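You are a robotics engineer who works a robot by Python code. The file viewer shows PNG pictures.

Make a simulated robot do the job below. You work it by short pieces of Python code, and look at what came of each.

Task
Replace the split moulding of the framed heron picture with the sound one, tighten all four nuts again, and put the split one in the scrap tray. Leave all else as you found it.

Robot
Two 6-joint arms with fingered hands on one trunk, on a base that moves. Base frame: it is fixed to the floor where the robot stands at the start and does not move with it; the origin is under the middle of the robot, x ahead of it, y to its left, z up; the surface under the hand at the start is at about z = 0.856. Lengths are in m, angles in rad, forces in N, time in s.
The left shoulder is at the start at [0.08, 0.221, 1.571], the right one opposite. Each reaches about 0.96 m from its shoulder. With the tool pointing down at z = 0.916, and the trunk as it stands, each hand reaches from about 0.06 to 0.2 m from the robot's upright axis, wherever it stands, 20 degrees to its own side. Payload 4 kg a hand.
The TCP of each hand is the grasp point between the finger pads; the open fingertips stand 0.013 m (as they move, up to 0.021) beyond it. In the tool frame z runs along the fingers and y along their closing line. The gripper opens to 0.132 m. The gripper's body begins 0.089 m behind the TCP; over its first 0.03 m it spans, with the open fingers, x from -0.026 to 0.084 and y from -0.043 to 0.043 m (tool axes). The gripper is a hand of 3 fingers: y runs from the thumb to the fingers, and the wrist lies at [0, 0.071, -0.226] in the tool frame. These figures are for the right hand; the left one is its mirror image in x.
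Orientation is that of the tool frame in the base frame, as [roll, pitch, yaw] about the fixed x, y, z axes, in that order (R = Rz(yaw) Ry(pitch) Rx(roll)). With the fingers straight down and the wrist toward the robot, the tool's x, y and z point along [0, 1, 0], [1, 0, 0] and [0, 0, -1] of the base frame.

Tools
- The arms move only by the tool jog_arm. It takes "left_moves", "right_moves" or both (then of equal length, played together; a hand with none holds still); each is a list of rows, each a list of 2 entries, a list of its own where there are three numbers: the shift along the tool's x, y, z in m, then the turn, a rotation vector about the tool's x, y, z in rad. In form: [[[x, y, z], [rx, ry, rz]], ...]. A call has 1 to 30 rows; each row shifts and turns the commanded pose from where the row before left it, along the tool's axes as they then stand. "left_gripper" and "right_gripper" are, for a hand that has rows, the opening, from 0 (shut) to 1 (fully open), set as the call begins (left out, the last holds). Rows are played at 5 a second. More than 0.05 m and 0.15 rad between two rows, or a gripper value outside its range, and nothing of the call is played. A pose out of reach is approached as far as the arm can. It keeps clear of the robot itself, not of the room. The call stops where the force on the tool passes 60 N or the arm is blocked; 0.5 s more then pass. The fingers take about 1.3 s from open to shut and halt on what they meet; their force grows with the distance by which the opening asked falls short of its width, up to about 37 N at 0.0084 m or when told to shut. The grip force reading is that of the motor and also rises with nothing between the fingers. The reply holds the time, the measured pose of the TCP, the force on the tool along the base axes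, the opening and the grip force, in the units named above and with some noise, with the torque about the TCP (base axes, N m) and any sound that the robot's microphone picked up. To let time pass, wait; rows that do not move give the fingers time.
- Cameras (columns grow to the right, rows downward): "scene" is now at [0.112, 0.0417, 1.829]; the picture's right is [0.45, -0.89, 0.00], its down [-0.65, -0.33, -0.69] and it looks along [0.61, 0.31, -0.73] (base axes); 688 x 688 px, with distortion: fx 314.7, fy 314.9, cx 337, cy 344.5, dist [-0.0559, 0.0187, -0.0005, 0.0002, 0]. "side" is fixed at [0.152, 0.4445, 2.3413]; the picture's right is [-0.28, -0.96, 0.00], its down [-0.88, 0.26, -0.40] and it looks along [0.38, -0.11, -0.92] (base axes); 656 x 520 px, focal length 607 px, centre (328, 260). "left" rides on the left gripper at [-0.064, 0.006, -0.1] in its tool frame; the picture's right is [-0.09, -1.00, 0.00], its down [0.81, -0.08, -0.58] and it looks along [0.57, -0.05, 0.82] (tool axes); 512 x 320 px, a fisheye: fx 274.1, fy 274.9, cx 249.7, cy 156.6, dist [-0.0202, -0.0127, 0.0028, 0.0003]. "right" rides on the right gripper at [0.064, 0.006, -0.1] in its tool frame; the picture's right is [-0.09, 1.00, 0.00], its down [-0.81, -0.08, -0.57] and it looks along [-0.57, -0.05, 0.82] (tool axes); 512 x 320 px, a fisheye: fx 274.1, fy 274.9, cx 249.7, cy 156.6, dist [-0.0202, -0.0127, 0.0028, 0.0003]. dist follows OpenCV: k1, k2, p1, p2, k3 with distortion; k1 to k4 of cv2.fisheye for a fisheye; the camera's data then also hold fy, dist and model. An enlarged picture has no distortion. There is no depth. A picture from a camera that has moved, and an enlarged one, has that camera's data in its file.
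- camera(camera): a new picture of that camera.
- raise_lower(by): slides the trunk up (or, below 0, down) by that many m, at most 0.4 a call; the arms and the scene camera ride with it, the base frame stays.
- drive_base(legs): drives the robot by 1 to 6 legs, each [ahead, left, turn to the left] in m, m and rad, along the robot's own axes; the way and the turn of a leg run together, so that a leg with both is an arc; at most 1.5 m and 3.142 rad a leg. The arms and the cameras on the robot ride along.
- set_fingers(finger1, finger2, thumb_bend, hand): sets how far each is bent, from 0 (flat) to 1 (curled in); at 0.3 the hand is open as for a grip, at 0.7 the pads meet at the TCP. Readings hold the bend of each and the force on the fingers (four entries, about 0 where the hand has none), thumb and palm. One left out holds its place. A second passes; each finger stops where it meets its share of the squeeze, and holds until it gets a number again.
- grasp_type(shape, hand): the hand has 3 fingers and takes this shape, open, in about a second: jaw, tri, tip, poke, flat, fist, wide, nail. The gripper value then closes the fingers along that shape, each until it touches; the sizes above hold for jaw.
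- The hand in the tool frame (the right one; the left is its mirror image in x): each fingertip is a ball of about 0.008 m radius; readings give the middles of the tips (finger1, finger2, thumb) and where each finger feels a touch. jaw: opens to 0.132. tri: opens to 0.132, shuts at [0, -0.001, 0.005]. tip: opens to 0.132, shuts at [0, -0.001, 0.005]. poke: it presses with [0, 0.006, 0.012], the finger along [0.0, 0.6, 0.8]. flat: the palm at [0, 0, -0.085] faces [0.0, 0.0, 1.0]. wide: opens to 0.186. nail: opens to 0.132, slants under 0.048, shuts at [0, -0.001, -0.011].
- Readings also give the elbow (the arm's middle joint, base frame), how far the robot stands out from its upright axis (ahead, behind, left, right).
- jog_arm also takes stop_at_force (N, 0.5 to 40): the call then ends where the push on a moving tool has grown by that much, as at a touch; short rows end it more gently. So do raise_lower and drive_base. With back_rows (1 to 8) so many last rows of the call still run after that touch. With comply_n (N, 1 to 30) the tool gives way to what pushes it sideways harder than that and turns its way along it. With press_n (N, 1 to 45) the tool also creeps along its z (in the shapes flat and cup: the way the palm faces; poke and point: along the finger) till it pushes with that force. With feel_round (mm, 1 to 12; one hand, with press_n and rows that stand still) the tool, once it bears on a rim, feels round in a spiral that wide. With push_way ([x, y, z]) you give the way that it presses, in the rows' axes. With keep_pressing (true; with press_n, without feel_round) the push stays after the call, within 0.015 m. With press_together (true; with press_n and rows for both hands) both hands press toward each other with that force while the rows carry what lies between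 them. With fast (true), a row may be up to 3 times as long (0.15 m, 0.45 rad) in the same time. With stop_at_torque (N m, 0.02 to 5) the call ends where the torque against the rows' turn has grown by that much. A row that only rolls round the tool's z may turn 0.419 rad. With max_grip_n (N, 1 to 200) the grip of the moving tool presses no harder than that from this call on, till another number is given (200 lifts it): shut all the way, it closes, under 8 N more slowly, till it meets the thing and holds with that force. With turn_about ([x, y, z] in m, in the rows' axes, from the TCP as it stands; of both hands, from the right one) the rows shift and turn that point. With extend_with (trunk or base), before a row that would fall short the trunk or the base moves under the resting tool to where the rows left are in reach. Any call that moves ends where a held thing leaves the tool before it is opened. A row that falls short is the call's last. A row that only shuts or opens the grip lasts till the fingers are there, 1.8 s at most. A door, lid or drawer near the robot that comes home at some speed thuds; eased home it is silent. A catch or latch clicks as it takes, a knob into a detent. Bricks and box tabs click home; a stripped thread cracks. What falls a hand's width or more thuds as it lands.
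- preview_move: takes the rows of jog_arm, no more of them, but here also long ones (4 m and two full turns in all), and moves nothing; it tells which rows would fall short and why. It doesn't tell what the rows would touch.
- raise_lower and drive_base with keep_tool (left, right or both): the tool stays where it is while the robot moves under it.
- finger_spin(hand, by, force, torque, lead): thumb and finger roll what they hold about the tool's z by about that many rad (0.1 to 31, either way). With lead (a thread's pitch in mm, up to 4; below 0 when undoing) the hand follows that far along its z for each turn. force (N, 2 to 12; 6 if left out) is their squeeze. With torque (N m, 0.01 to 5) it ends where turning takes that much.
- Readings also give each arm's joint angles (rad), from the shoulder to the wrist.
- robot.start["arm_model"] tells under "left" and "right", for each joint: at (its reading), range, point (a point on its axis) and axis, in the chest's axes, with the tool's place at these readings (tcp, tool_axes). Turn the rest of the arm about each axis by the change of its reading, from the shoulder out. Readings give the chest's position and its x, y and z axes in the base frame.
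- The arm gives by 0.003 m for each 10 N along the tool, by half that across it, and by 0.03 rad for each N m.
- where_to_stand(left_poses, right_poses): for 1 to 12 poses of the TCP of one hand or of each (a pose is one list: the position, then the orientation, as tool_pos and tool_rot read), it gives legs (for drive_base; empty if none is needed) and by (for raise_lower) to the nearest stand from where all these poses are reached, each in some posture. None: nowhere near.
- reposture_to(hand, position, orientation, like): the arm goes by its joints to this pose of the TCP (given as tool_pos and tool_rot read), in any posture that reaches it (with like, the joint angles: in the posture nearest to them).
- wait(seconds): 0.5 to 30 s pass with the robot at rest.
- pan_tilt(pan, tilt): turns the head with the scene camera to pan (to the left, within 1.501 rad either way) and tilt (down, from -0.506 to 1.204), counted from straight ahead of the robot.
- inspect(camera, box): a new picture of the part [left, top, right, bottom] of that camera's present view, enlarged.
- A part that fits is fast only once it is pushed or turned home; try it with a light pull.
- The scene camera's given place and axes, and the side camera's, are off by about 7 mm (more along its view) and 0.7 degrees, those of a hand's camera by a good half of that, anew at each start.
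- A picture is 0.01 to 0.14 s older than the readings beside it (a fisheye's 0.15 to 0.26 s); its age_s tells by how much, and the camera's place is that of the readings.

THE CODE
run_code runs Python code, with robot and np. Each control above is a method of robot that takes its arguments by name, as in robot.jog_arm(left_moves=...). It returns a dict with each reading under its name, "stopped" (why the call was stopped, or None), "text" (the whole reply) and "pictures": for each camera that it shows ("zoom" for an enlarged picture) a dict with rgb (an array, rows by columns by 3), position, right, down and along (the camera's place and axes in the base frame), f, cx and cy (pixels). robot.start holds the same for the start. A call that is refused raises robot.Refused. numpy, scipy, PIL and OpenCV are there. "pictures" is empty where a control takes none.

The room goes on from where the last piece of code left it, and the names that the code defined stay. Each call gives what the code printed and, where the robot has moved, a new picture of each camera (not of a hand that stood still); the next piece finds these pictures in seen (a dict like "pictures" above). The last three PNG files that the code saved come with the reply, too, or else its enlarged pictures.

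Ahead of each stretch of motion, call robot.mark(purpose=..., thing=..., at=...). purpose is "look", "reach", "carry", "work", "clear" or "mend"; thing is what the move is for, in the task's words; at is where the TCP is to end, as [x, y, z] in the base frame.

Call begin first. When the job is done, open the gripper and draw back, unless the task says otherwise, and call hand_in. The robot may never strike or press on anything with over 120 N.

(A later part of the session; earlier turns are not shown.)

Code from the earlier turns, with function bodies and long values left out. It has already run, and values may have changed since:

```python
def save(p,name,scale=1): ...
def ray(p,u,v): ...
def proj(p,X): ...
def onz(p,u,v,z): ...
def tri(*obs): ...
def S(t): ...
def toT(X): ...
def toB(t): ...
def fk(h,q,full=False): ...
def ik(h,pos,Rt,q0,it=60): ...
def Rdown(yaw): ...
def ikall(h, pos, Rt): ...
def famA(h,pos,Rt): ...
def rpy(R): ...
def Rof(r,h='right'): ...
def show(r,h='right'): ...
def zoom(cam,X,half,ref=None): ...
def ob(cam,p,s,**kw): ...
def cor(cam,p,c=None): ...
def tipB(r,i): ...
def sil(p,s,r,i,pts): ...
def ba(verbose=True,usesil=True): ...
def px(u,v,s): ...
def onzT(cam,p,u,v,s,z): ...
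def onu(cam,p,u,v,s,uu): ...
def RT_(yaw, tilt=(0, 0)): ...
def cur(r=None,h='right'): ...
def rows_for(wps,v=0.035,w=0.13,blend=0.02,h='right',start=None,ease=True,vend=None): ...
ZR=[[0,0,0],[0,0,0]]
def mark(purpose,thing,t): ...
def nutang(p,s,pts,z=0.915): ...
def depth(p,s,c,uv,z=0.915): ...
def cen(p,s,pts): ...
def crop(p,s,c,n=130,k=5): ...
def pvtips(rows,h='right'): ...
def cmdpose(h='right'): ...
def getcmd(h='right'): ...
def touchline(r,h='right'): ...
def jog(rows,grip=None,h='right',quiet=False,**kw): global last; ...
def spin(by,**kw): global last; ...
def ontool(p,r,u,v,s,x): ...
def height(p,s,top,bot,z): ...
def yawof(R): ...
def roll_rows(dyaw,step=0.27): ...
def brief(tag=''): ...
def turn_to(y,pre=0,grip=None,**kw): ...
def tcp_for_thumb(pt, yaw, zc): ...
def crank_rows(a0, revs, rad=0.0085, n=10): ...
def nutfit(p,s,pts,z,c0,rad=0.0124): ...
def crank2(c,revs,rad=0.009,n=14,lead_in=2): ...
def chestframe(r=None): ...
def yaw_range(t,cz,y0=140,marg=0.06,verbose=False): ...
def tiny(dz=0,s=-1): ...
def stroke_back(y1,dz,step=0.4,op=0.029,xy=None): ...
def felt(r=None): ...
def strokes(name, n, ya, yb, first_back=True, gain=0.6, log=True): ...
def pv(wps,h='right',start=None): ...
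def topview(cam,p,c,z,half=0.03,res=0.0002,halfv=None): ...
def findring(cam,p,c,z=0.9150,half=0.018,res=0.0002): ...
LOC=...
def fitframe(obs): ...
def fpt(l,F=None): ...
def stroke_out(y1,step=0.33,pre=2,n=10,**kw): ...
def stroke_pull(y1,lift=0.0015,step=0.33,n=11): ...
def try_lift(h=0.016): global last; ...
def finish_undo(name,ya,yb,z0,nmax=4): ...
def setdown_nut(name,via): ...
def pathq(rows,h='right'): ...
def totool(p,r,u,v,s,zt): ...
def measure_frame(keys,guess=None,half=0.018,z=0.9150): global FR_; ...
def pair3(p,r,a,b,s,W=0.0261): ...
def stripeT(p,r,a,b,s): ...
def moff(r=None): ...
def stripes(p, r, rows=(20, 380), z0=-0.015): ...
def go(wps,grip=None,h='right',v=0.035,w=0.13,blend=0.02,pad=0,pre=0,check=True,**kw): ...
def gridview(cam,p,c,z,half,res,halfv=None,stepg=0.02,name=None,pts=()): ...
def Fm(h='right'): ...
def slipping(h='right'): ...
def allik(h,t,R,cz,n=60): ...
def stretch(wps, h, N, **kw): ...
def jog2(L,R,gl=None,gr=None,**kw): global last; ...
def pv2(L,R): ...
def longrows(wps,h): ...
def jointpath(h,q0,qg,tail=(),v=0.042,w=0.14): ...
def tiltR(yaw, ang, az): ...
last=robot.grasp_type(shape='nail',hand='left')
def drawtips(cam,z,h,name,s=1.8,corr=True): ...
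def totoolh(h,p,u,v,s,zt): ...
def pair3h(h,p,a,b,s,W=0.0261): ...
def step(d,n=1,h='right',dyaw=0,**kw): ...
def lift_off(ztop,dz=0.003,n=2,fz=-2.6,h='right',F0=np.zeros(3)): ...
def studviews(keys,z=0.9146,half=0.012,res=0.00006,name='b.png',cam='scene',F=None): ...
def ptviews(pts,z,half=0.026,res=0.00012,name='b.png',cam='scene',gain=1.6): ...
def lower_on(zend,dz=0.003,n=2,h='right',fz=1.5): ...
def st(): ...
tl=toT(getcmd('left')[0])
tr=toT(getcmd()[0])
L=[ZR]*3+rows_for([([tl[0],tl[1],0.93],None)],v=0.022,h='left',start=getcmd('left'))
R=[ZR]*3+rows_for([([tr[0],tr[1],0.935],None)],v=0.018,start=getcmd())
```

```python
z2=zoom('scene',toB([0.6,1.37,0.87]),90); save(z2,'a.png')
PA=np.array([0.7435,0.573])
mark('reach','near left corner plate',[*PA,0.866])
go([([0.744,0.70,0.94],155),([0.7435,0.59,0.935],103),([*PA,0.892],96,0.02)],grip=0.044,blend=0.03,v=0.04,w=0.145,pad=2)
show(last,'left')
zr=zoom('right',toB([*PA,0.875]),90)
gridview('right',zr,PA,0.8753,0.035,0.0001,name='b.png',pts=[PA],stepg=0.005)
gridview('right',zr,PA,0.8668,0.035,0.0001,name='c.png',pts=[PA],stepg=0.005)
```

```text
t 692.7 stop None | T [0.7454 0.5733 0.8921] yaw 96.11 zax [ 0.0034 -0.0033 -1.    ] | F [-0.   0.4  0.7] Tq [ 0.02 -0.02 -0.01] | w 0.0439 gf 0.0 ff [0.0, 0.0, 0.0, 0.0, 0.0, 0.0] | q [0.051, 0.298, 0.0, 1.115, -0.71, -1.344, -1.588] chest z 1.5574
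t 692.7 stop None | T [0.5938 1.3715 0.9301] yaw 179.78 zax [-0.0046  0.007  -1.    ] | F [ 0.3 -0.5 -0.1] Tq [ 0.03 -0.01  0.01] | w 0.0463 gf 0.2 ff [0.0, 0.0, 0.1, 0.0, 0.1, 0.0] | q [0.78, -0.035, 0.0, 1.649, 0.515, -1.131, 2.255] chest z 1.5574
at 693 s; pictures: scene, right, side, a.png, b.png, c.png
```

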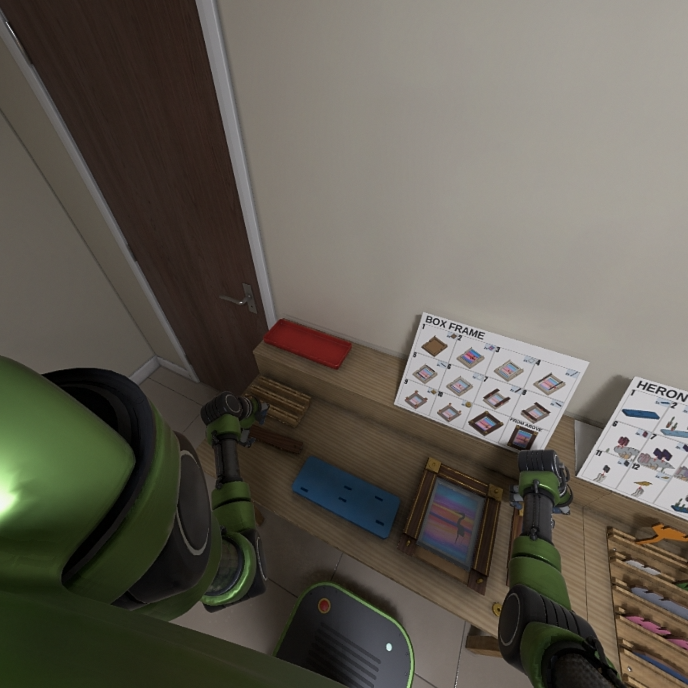

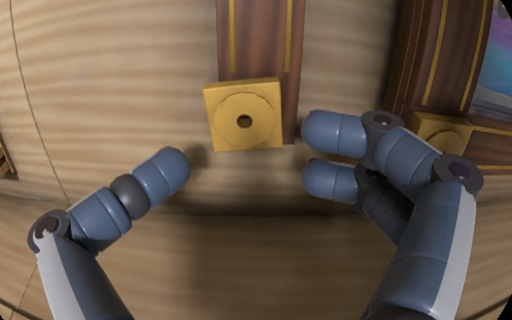

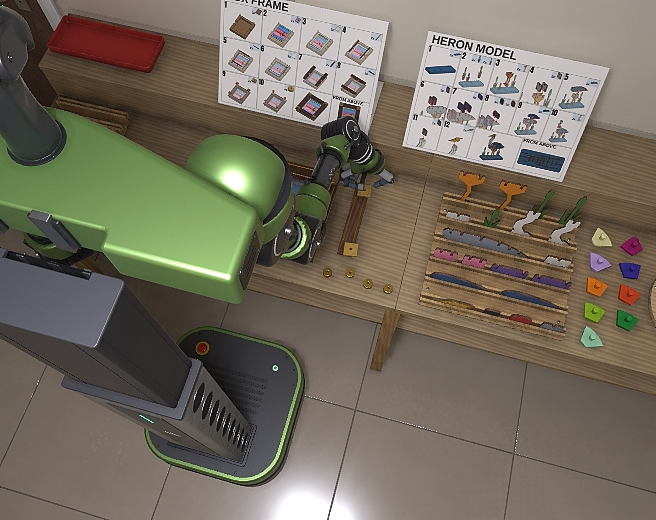

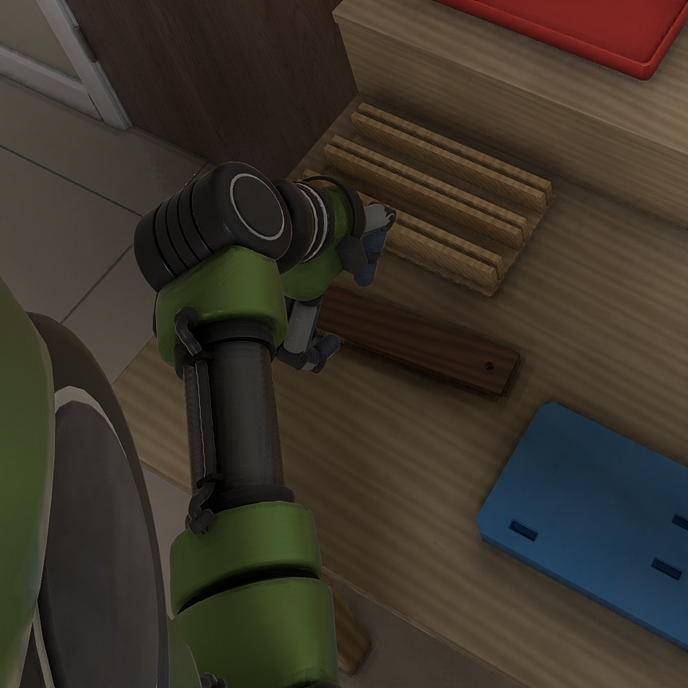

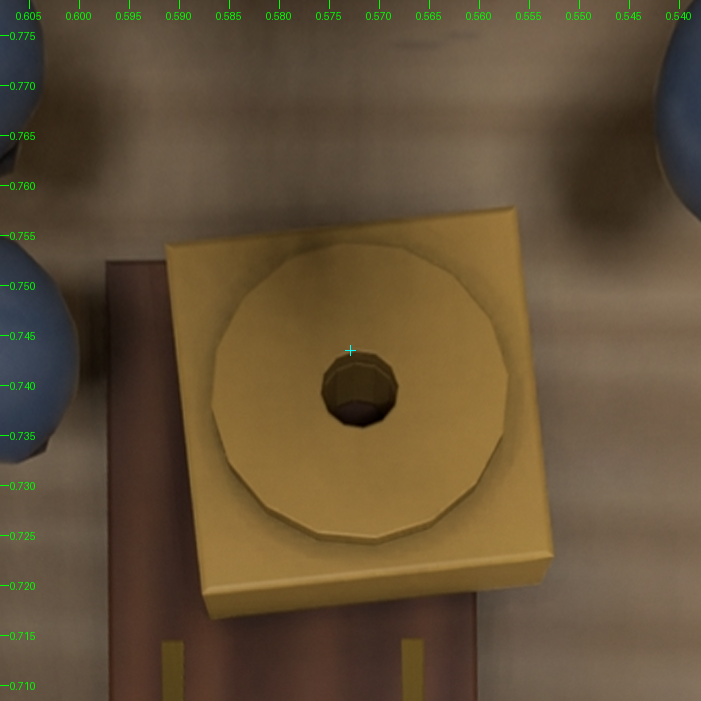

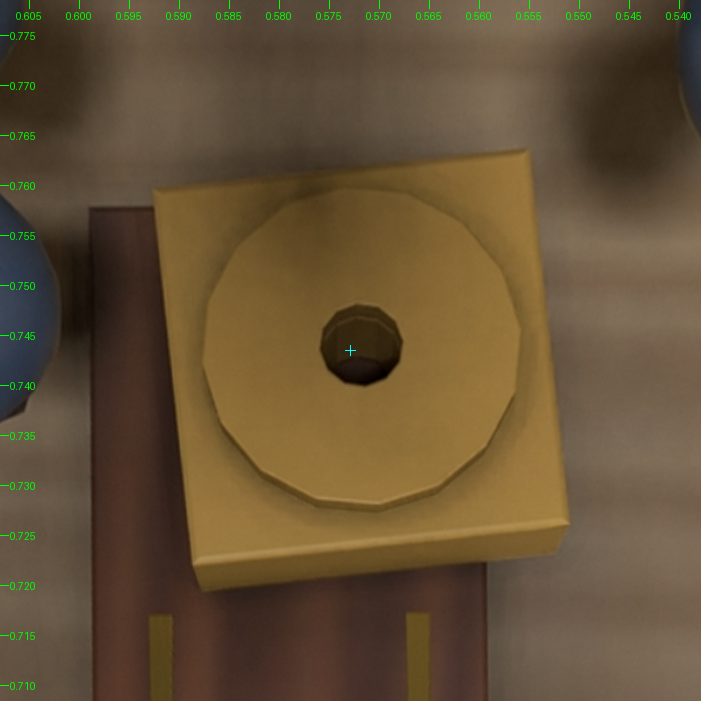

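```python
PA=np.array([0.7402,0.572])
go([([*PA,0.872],96)],v=0.008)
go([([*PA,0.8635],96)],v=0.002,stop_at_force=1.5,check=False)
print(toT(getcmd()[0]))
zr=zoom('right',toB([*PA,0.875]),90)
```

```text
t 694.0 stop None | T [0.7421 0.5729 0.8725] yaw 96.11 zax [ 0.0014 -0.0035 -1.    ] | F [-0.6  0.4 -0.1] Tq [-0.01  0.01  0.  ] | w 0.0439 gf 0.0 ff [0.0, 0.0, 0.1, 0.0, 0.0, 0.1] | q [0.052, 0.309, 0.0, 1.035, -0.721, -1.292, -1.545] chest z 1.5574
t 695.5 stop None | T [0.7402 0.5702 0.864 ] yaw 96.11 zax [ 0.0012 -0.0015 -1.    ] | F [ 0.4  0.7 -0.2] Tq [-0.02  0.06 -0.02] | w 0.0439 gf 0.0 ff [0.1, 0.1, 0.0, 0.0, 0.0, 0.0] | q [0.056, 0.319, 0.0, 0.997, -0.726, -1.267, -1.529] chest z 1.5573
[0.7402 0.572  0.8635]
at 696 s; pictures: scene, right, side, 954_zoom.png
```

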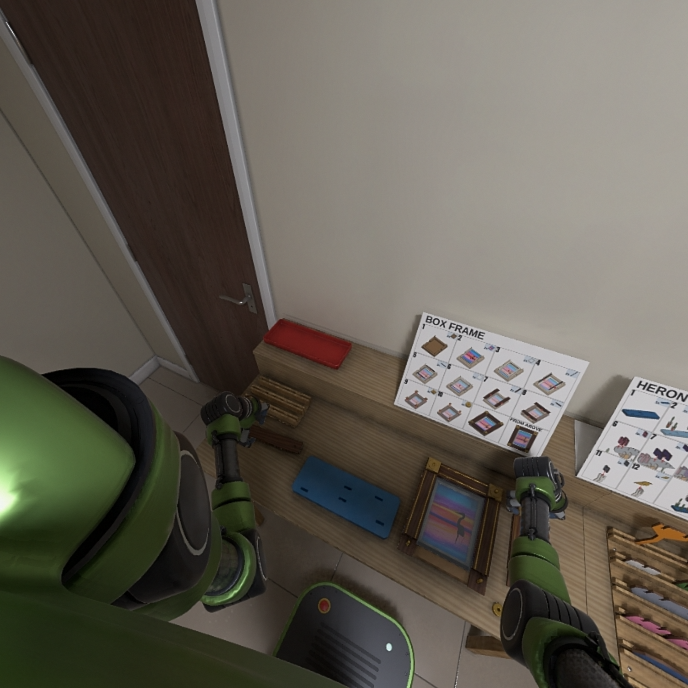

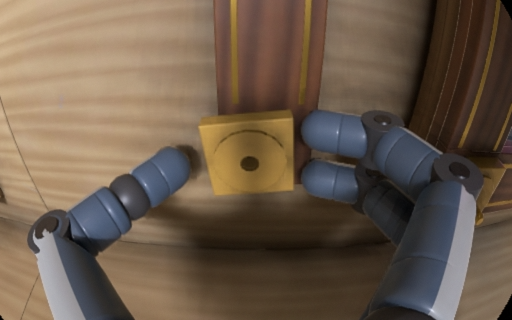

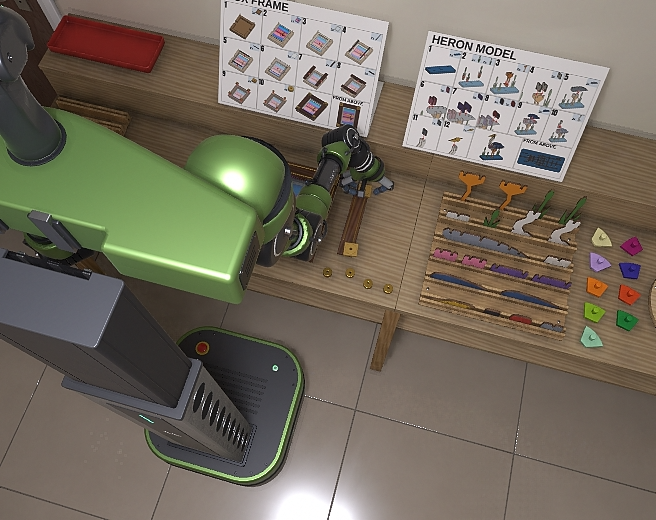

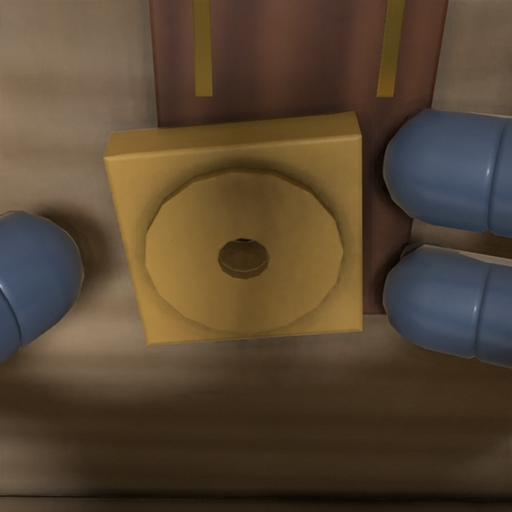

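```python
mark('carry','near left corner plate',[0.739,0.579,0.865])
jog([[[0,0,-0.0008],[0,0,0]]]+[ZR]*4,0.0,max_grip_n=5)
zr=zoom('right',toB([*PA,0.875]),90)
gridview('right',zr,PA,0.8745,0.035,0.0001,name='b.png',pts=[PA],stepg=0.005)
gridview('right',zr,PA,0.866,0.035,0.0001,name='c.png',pts=[PA],stepg=0.005)
```

```text
t 697.1 stop None | T [0.7393 0.5706 0.8663] yaw 96.11 zax [ 0.0034 -0.0033 -1.    ] | F [-0.3 -0.5  3.1] Tq [-0.03  0.01  0.01] | w 0.0286 gf 4.7 ff [1.4, 1.5, 0.1, 0.0, 3.4, 0.1] | q [0.056, 0.316, 0.0, 1.007, -0.726, -1.271, -1.532] chest z 1.5574
   tips [[0.0125, 0.0219, -0.0104], [-0.0118, 0.0221, -0.0107], [0.0004, -0.0221, -0.0126]] touch [[0.0113, 0.0149, -0.0089], [-0.0114, 0.015, -0.0086], [-0.0003, -0.0199, -0.0047]]
at 697 s; pictures: scene, right, side, b.png, c.png
```

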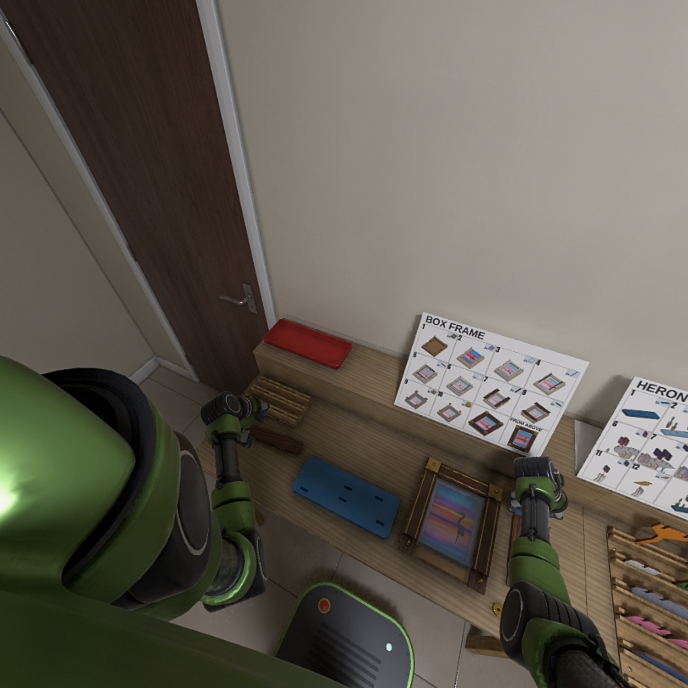

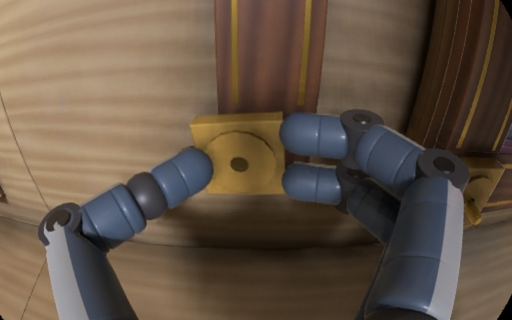

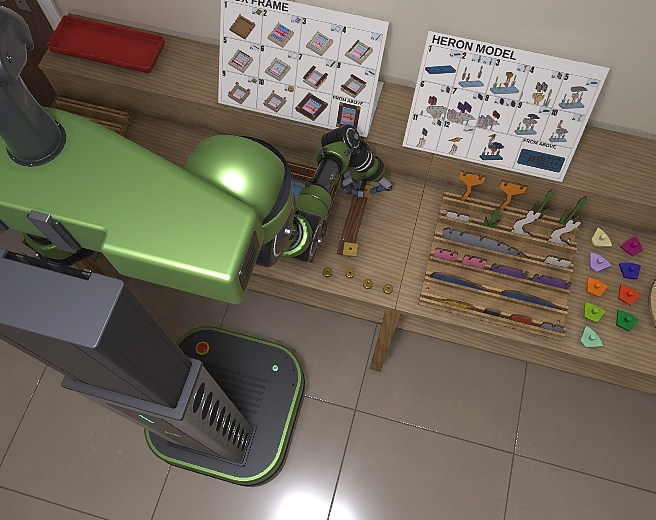

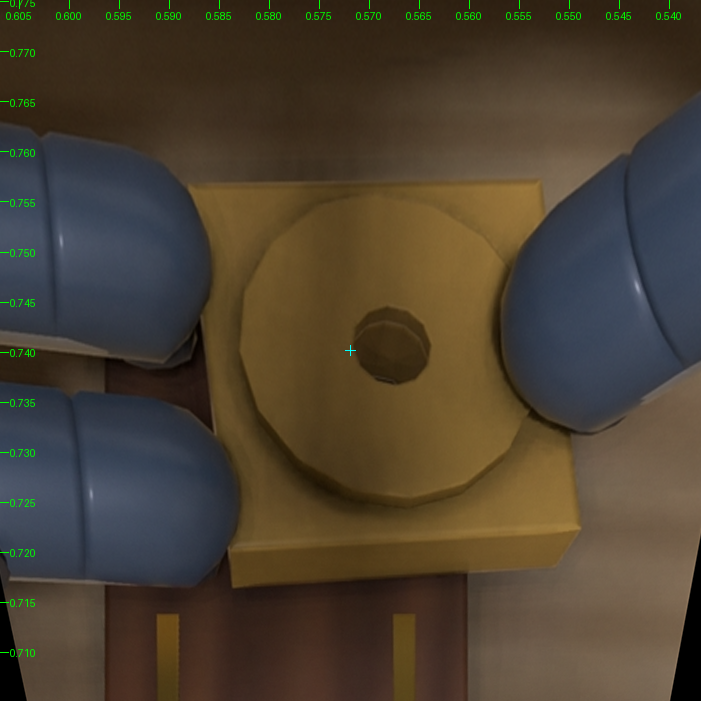

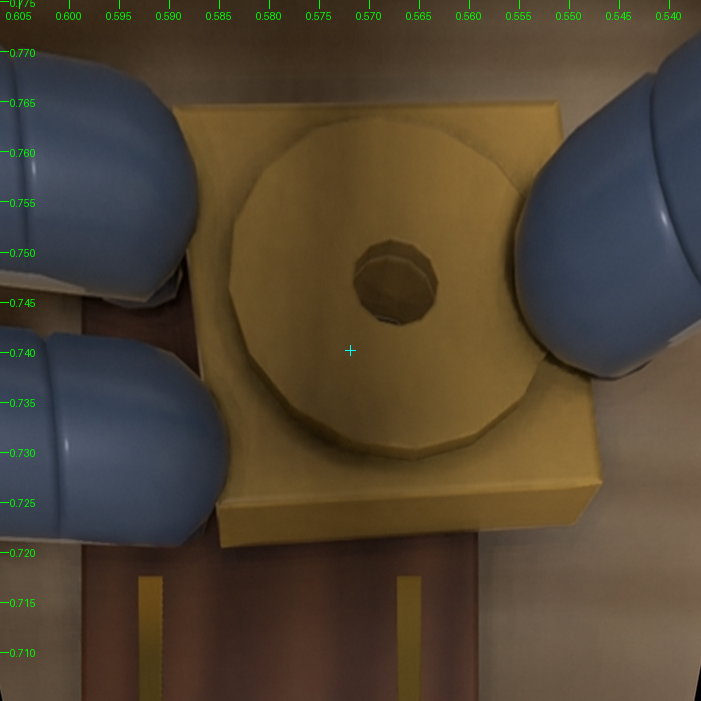

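```python
step([0,0,0.0012],1)
step([-0.0015,0.0105,0],4,dyaw=-5.5)
zr=zoom('right',toB([0.739,0.579,0.875]),90)
gridview('right',zr,[0.739,0.579],0.8745,0.035,0.0001,name='b.png',pts=[[0.739,0.579]],stepg=0.005)
gridview('right',zr,[0.739,0.579],0.866,0.035,0.0001,name='c.png',pts=[[0.739,0.579]],stepg=0.005)
```

```text
T [0.7394 0.5706 0.8667] Fm [-0.3  0.2  0.7] Tq [ 0.02 -0.03 -0.01] w 0.0283 ff [1.1, 1.1, 2.2] touch yz [[0.0156, -0.0087], [0.015, -0.0091], [-0.0201, -0.0033]] 
T [0.7412 0.5821 0.8666] Fm [ 0.3 -1.   1.6] Tq [-0.09 -0.01 -0.01] w 0.0275 ff [1.4, 1.4, 4.7] touch yz [[0.0151, -0.0075], [0.0147, -0.0079], [-0.0199, -0.0027]]
at 699 s; pictures: scene, right, side, b.png, c.png
```

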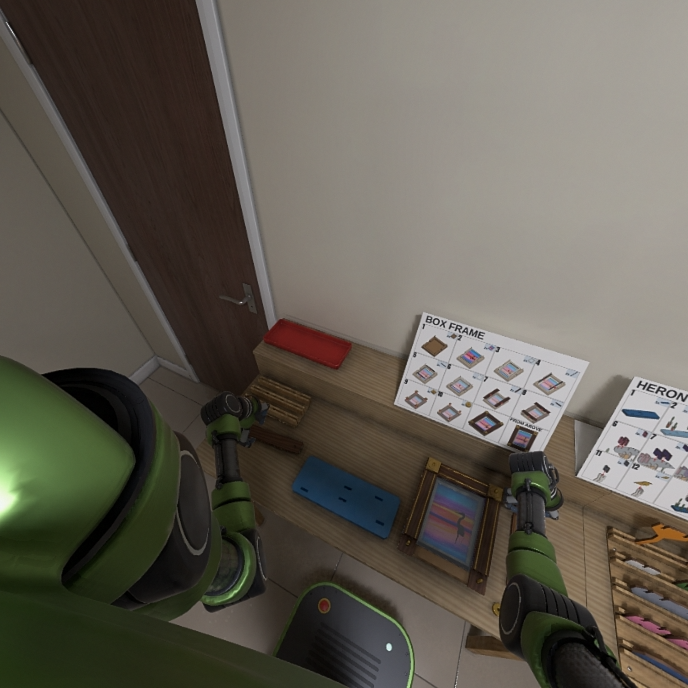

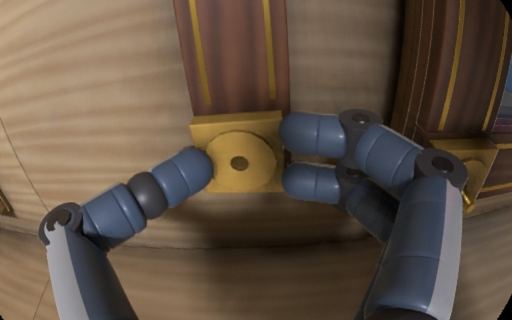

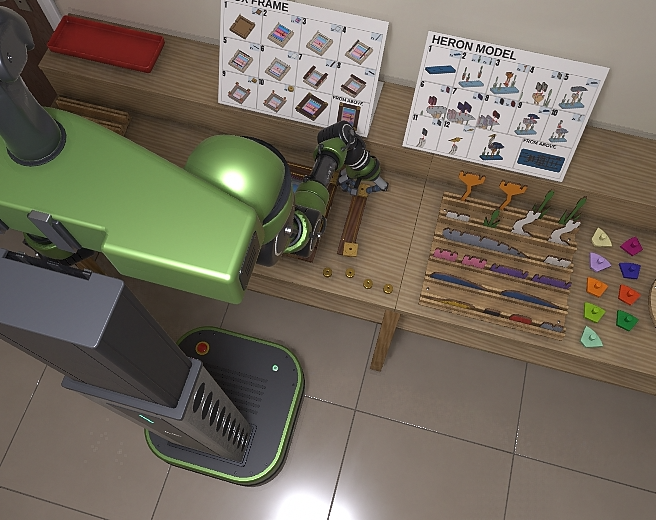

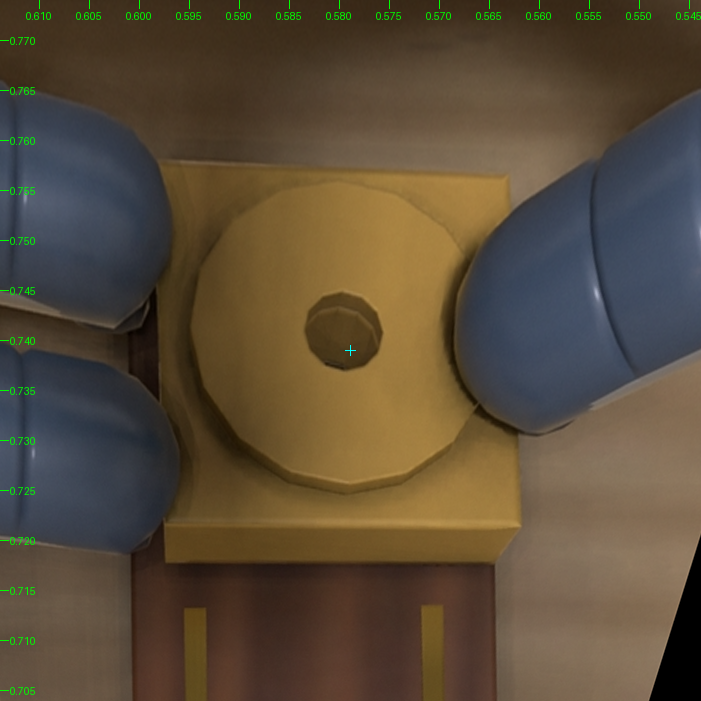

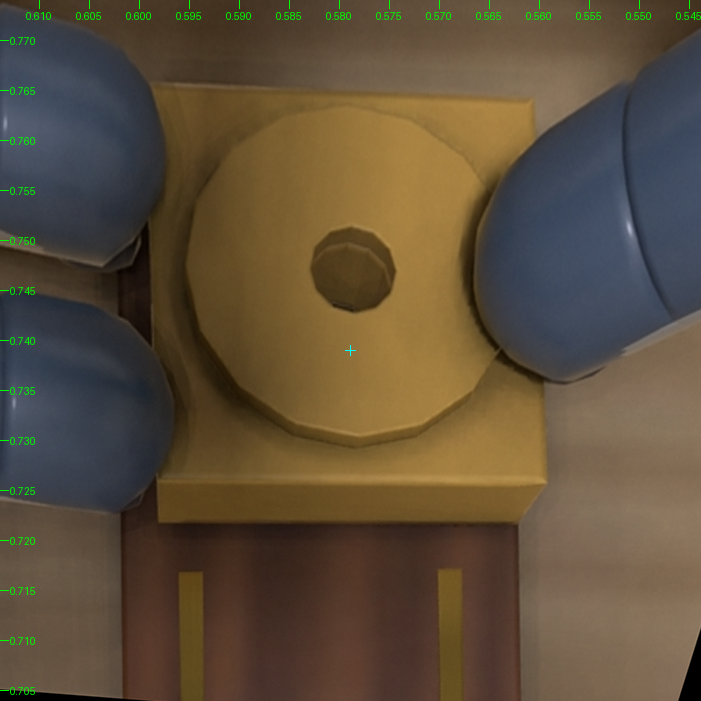

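```python
step([-0.0018,0.0021,0.0008],2)
zr=zoom('right',toB([0.739,0.581,0.875]),90)
gridview('right',zr,[0.739,0.581],0.866,0.035,0.0001,name='c.png',pts=[[0.739,0.581]],stepg=0.005)
```

```text
T [0.7383 0.5834 0.8662] Fm [ 0.7 -0.9  2.2] Tq [-0.03  0.02  0.01] w 0.0275 ff [1.5, 1.5, 4.6] touch yz [[0.0141, -0.0089], [0.0168, -0.0079], [-0.0199, -0.003]]
at 700 s; pictures: scene, side, c.png
```

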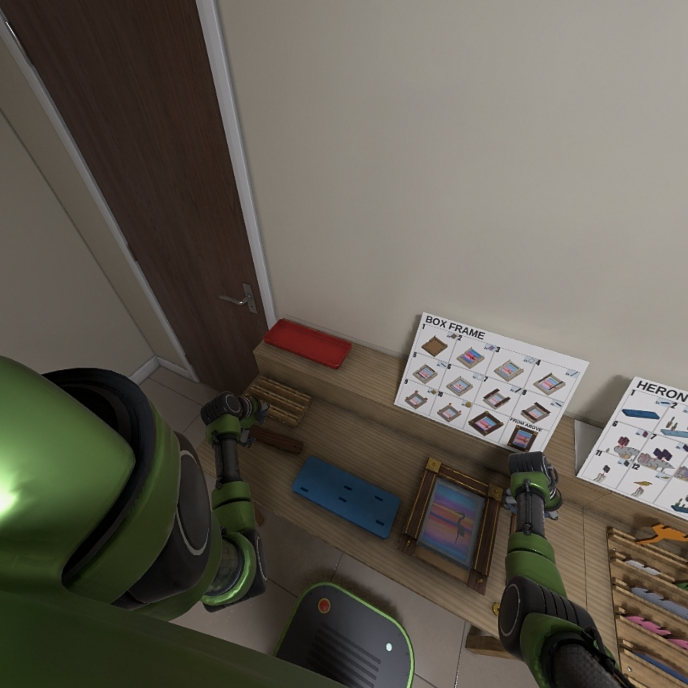

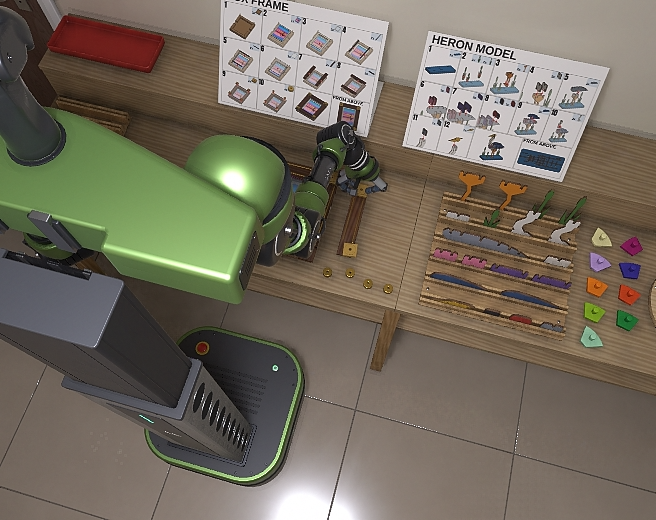

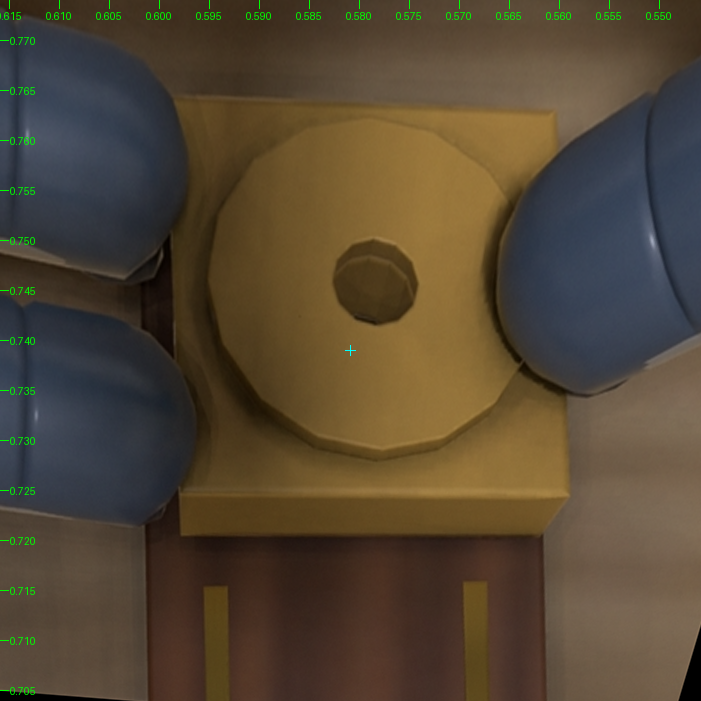

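```python
step([0,0,0.0018],1)
step([-0.0018,0.0015,0.0],2)
zr=zoom('right',toB([0.739,0.581,0.875]),90)
gridview('right',zr,[0.739,0.581],0.866,0.035,0.0001,name='c.png',pts=[[0.739,0.581]],stepg=0.005)
```

```text
T [0.739  0.584  0.8696] Fm [ 0.3  0.1 -0.3] Tq [ 0.02 -0.03  0.02] w 0.0276 ff [1.6, 1.4, 3.5] touch yz [[0.015, -0.0068], [0.0149, -0.008], [-0.0195, -0.0032]] 
T [0.7369 0.5865 0.8671] Fm [ 0.1  0.3 -0.1] Tq [ 0.01 -0.02 -0.01] w 0.0276 ff [1.5, 1.4, 3.5] touch yz [[0.0152, -0.0073], [0.0151, -0.0084], [-0.0205, -0.0032]]
at 702 s; pictures: scene, right, side, c.png
```

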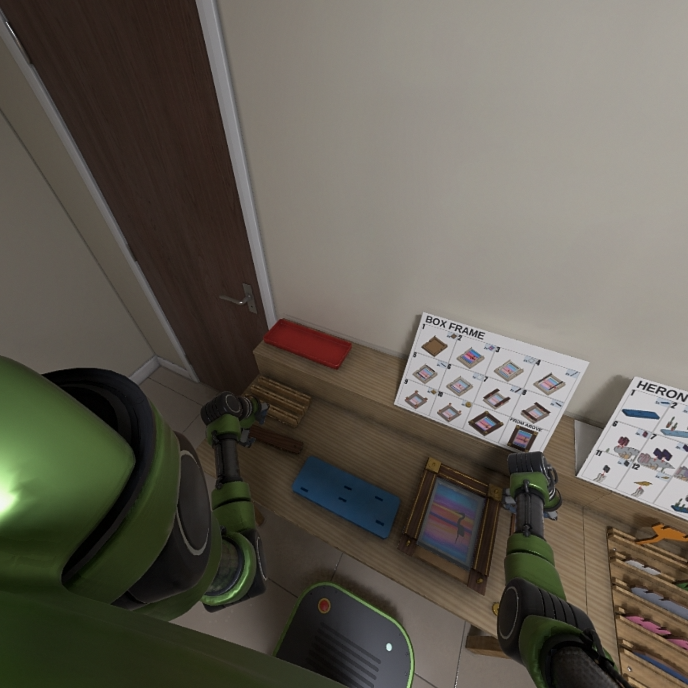

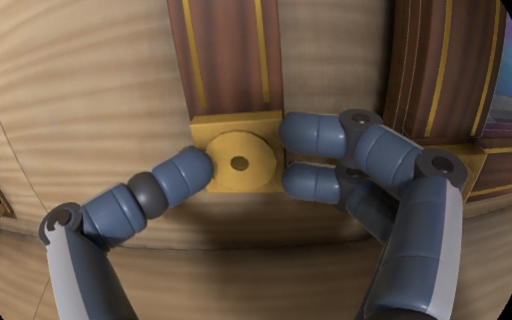

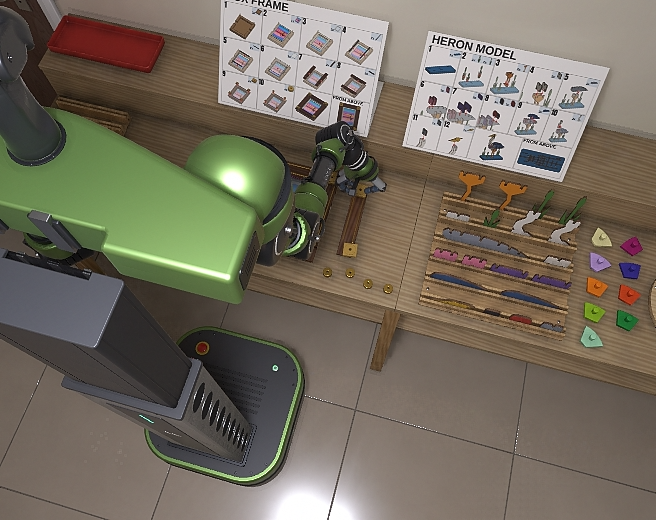

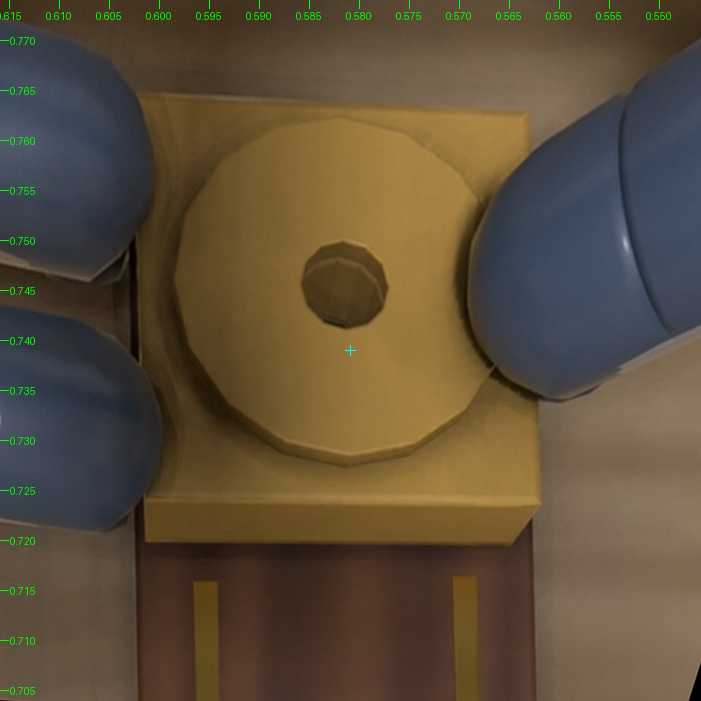

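```python
step([0,-0.0003,-0.0015],1)
mark('clear','near left corner plate',[0.737,0.585,0.89])
jog([ZR]*3,0.044)
zr=zoom('right',toB([0.739,0.581,0.875]),90)
gridview('right',zr,[0.739,0.581],0.866,0.035,0.0001,name='c.png',pts=[[0.739,0.581]],stepg=0.005)
```

```text
T [0.7358 0.585  0.866 ] Fm [-0.1 -0.   0.3] Tq [-0.06  0.01  0.  ] w 0.0276 ff [1.6, 1.5, 3.6] touch yz [[0.0154, -0.0077], [0.0161, -0.0078], [-0.0197, -0.0027]] 
t 703.9 stop None | T [0.7359 0.5841 0.8672] yaw 90.73 zax [ 0.002   0.0006 -1.    ] | F [ 0.2 -3.6 -0.2] Tq [ 0.15  0.01 -0.06] | w 0.0432 gf 0.1 ff [0.2, 2.6, 0.0, 0.0, 0.0, 0.1] | q [0.026, 0.321, 0.0, 1.004, -0.719, -1.353, -1.442] chest z 1.5573
   tips [[0.0123, 0.0296, -0.0104], [-0.0114, 0.0294, -0.0104], [0.0003, -0.0304, -0.0122]] touch [None, [-0.0115, 0.0638, -0.0325], None]
at 704 s; pictures: scene, right, side, c.png
```

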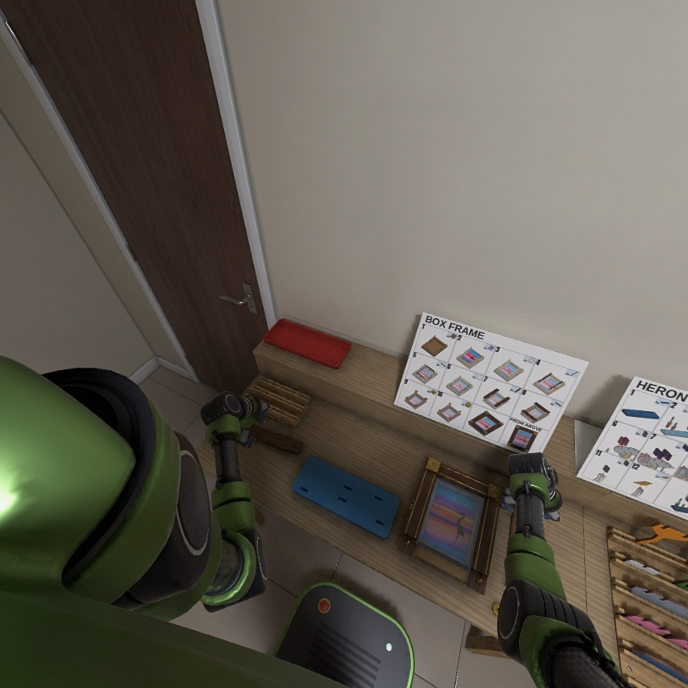

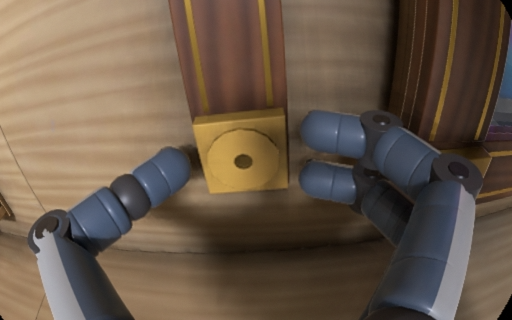

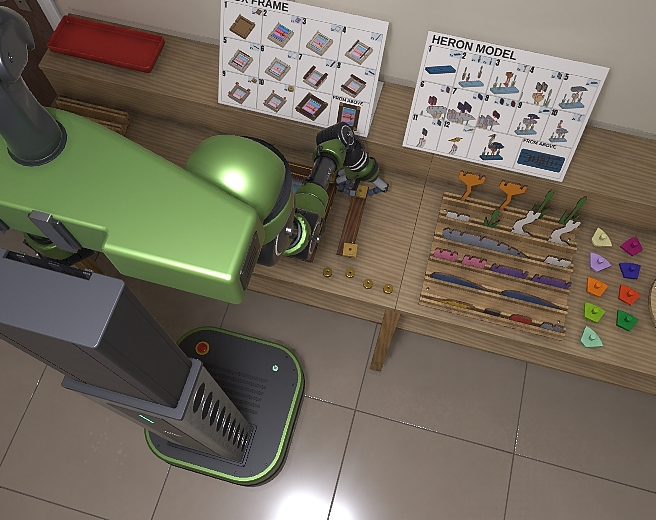

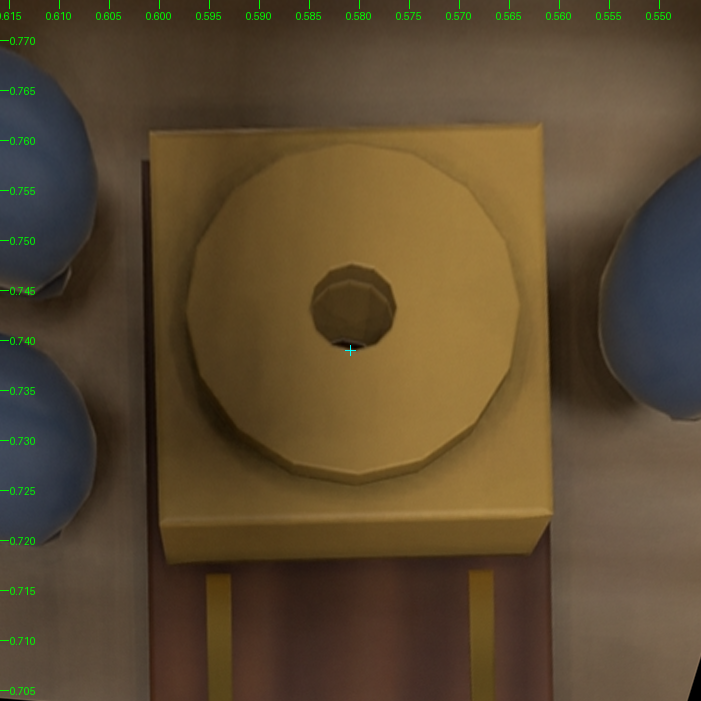

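```python
t=toT(getcmd()[0]); PB=np.array([0.5575,0.567])
mark('reach','near right corner plate',[*PB,0.866])
go([([t[0],t[1]-0.002,0.88],None,0.01),([t[0]-0.01,t[1]-0.006,0.90],92,0.02),([*PB,0.895],96.5),([*PB,0.885],96.5,0.01)],blend=0.015,v=0.04,pad=2)
zr=zoom('right',toB([*PB,0.875]),90)
gridview('right',zr,[0.56,0.572],0.8745,0.035,0.0001,name='b.png',pts=[PB],stepg=0.005)
gridview('right',zr,[0.56,0.572],0.866,0.035,0.0001,name='c.png',pts=[PB],stepg=0.005)
```

```text
t 706.2 stop None | T [0.5589 0.5674 0.8855] yaw 96.63 zax [-0.0017 -0.0028 -1.    ] | F [ 0.2 -0.2  0.9] Tq [0.   0.01 0.01] | w 0.0435 gf 0.1 ff [0.0, 0.0, 0.1, 0.1, 0.0, 0.1] | q [0.106, -0.208, 0.0, 1.682, -0.698, -1.353, -1.686] chest z 1.5573
at 706 s; pictures: scene, right, side, b.png, c.png
```

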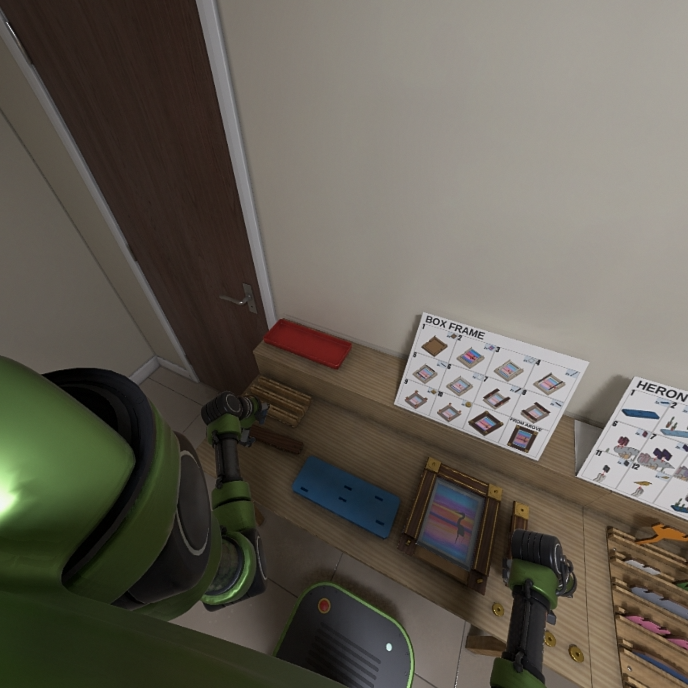

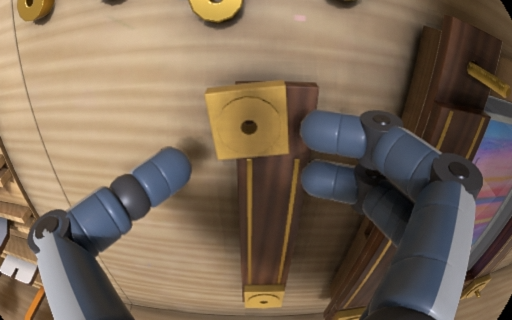

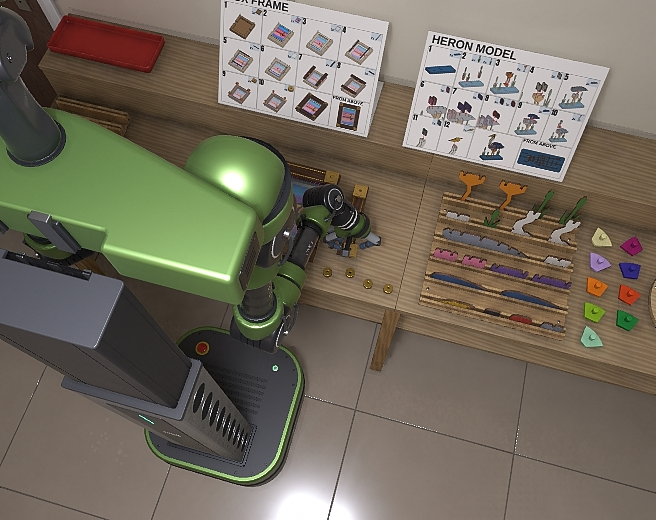

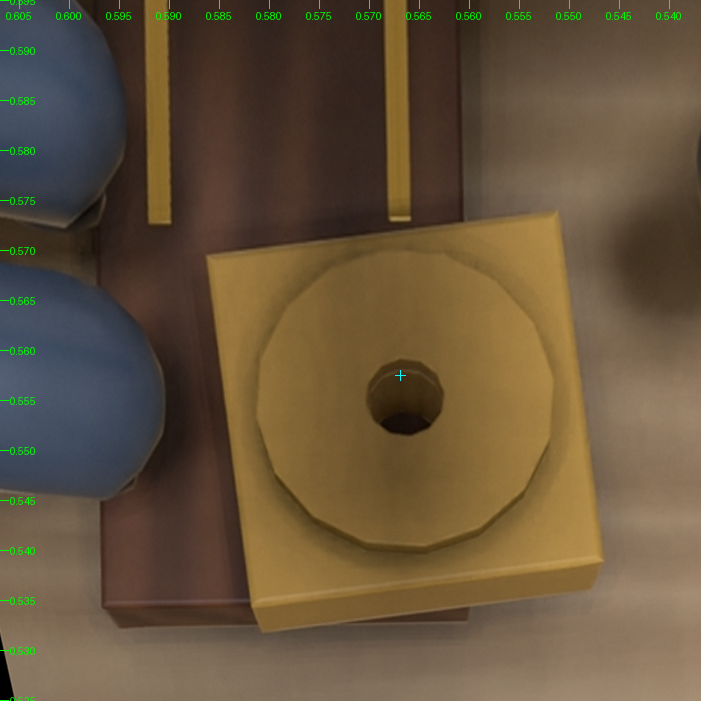

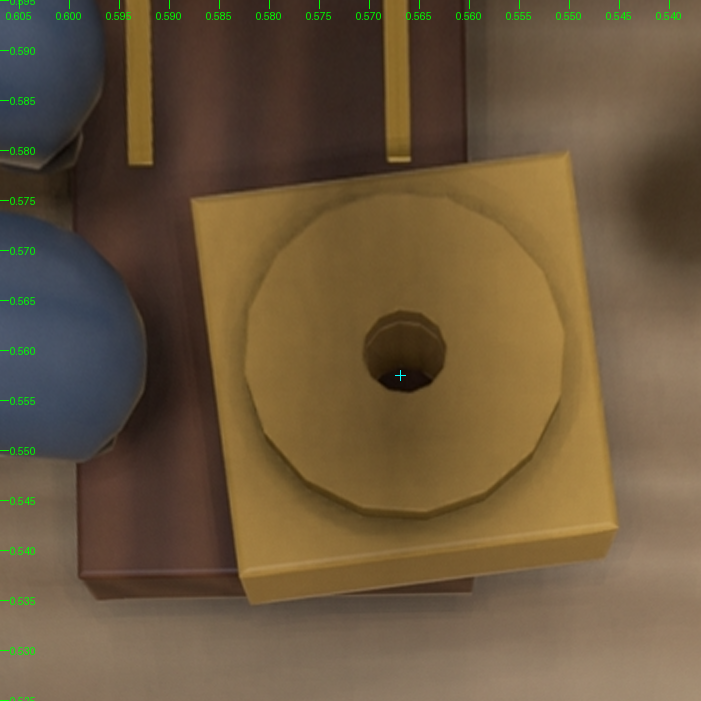

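```python
PB=np.array([0.556,0.5668])
go([([*PB,0.8655],96.5)],v=0.007)
mark('carry','near right corner plate',[0.5575,0.58,0.866])
step([0.0005,0.013,0],5,dyaw=-2)
jog([ZR]*4,0.0,max_grip_n=4)
def plateview(c):
    zr=zoom('right',toB([*c,0.875]),90)
    gridview('right',zr,c,0.8745,0.035,0.0001,name='b.png',pts=[c],stepg=0.005)
    gridview('right',zr,c,0.866,0.035,0.0001,name='c.png',pts=[c],stepg=0.005)
plateview([0.5577,0.5795])
```

```text
t 707.4 stop None | T [0.5567 0.5661 0.8665] yaw 96.63 zax [-0.0017 -0.0028 -1.    ] | F [ 0.5 -0.   0.7] Tq [-0.02  0.01  0.03] | w 0.0435 gf 0.1 ff [0.0, 0.0, 0.0, 0.1, 0.0, 0.0] | q [0.11, -0.204, 0.0, 1.62, -0.707, -1.306, -1.649] chest z 1.5568
T [0.5562 0.5802 0.8656] Fm [-0.2  0.1  0.1] Tq [-0.02  0.03  0.01] w 0.0438 ff [0.0, 0.1, 0.2] touch yz [] 
t 710.5 stop None | T [0.557  0.5799 0.8668] yaw 94.85 zax [ 0.0021 -0.0014 -1.    ] | F [-1.1  1.   3.8] Tq [-0.03 -0.01  0.  ] | w 0.0273 gf 4.1 ff [1.8, 1.0, 0.0, 0.0, 3.6, 0.1] | q [0.063, -0.202, 0.0, 1.62, -0.709, -1.356, -1.585] chest z 1.5569
   tips [[0.0115, 0.0212, -0.0109], [-0.0126, 0.0223, -0.0109], [0.0001, -0.0207, -0.0134]] touch [[0.0108, 0.0159, -0.0043], [-0.0147, 0.0168, -0.0046], [0.0006, -0.0202, -0.0042]]
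at 711 s; pictures: scene, right, side, b.png, c.png
```

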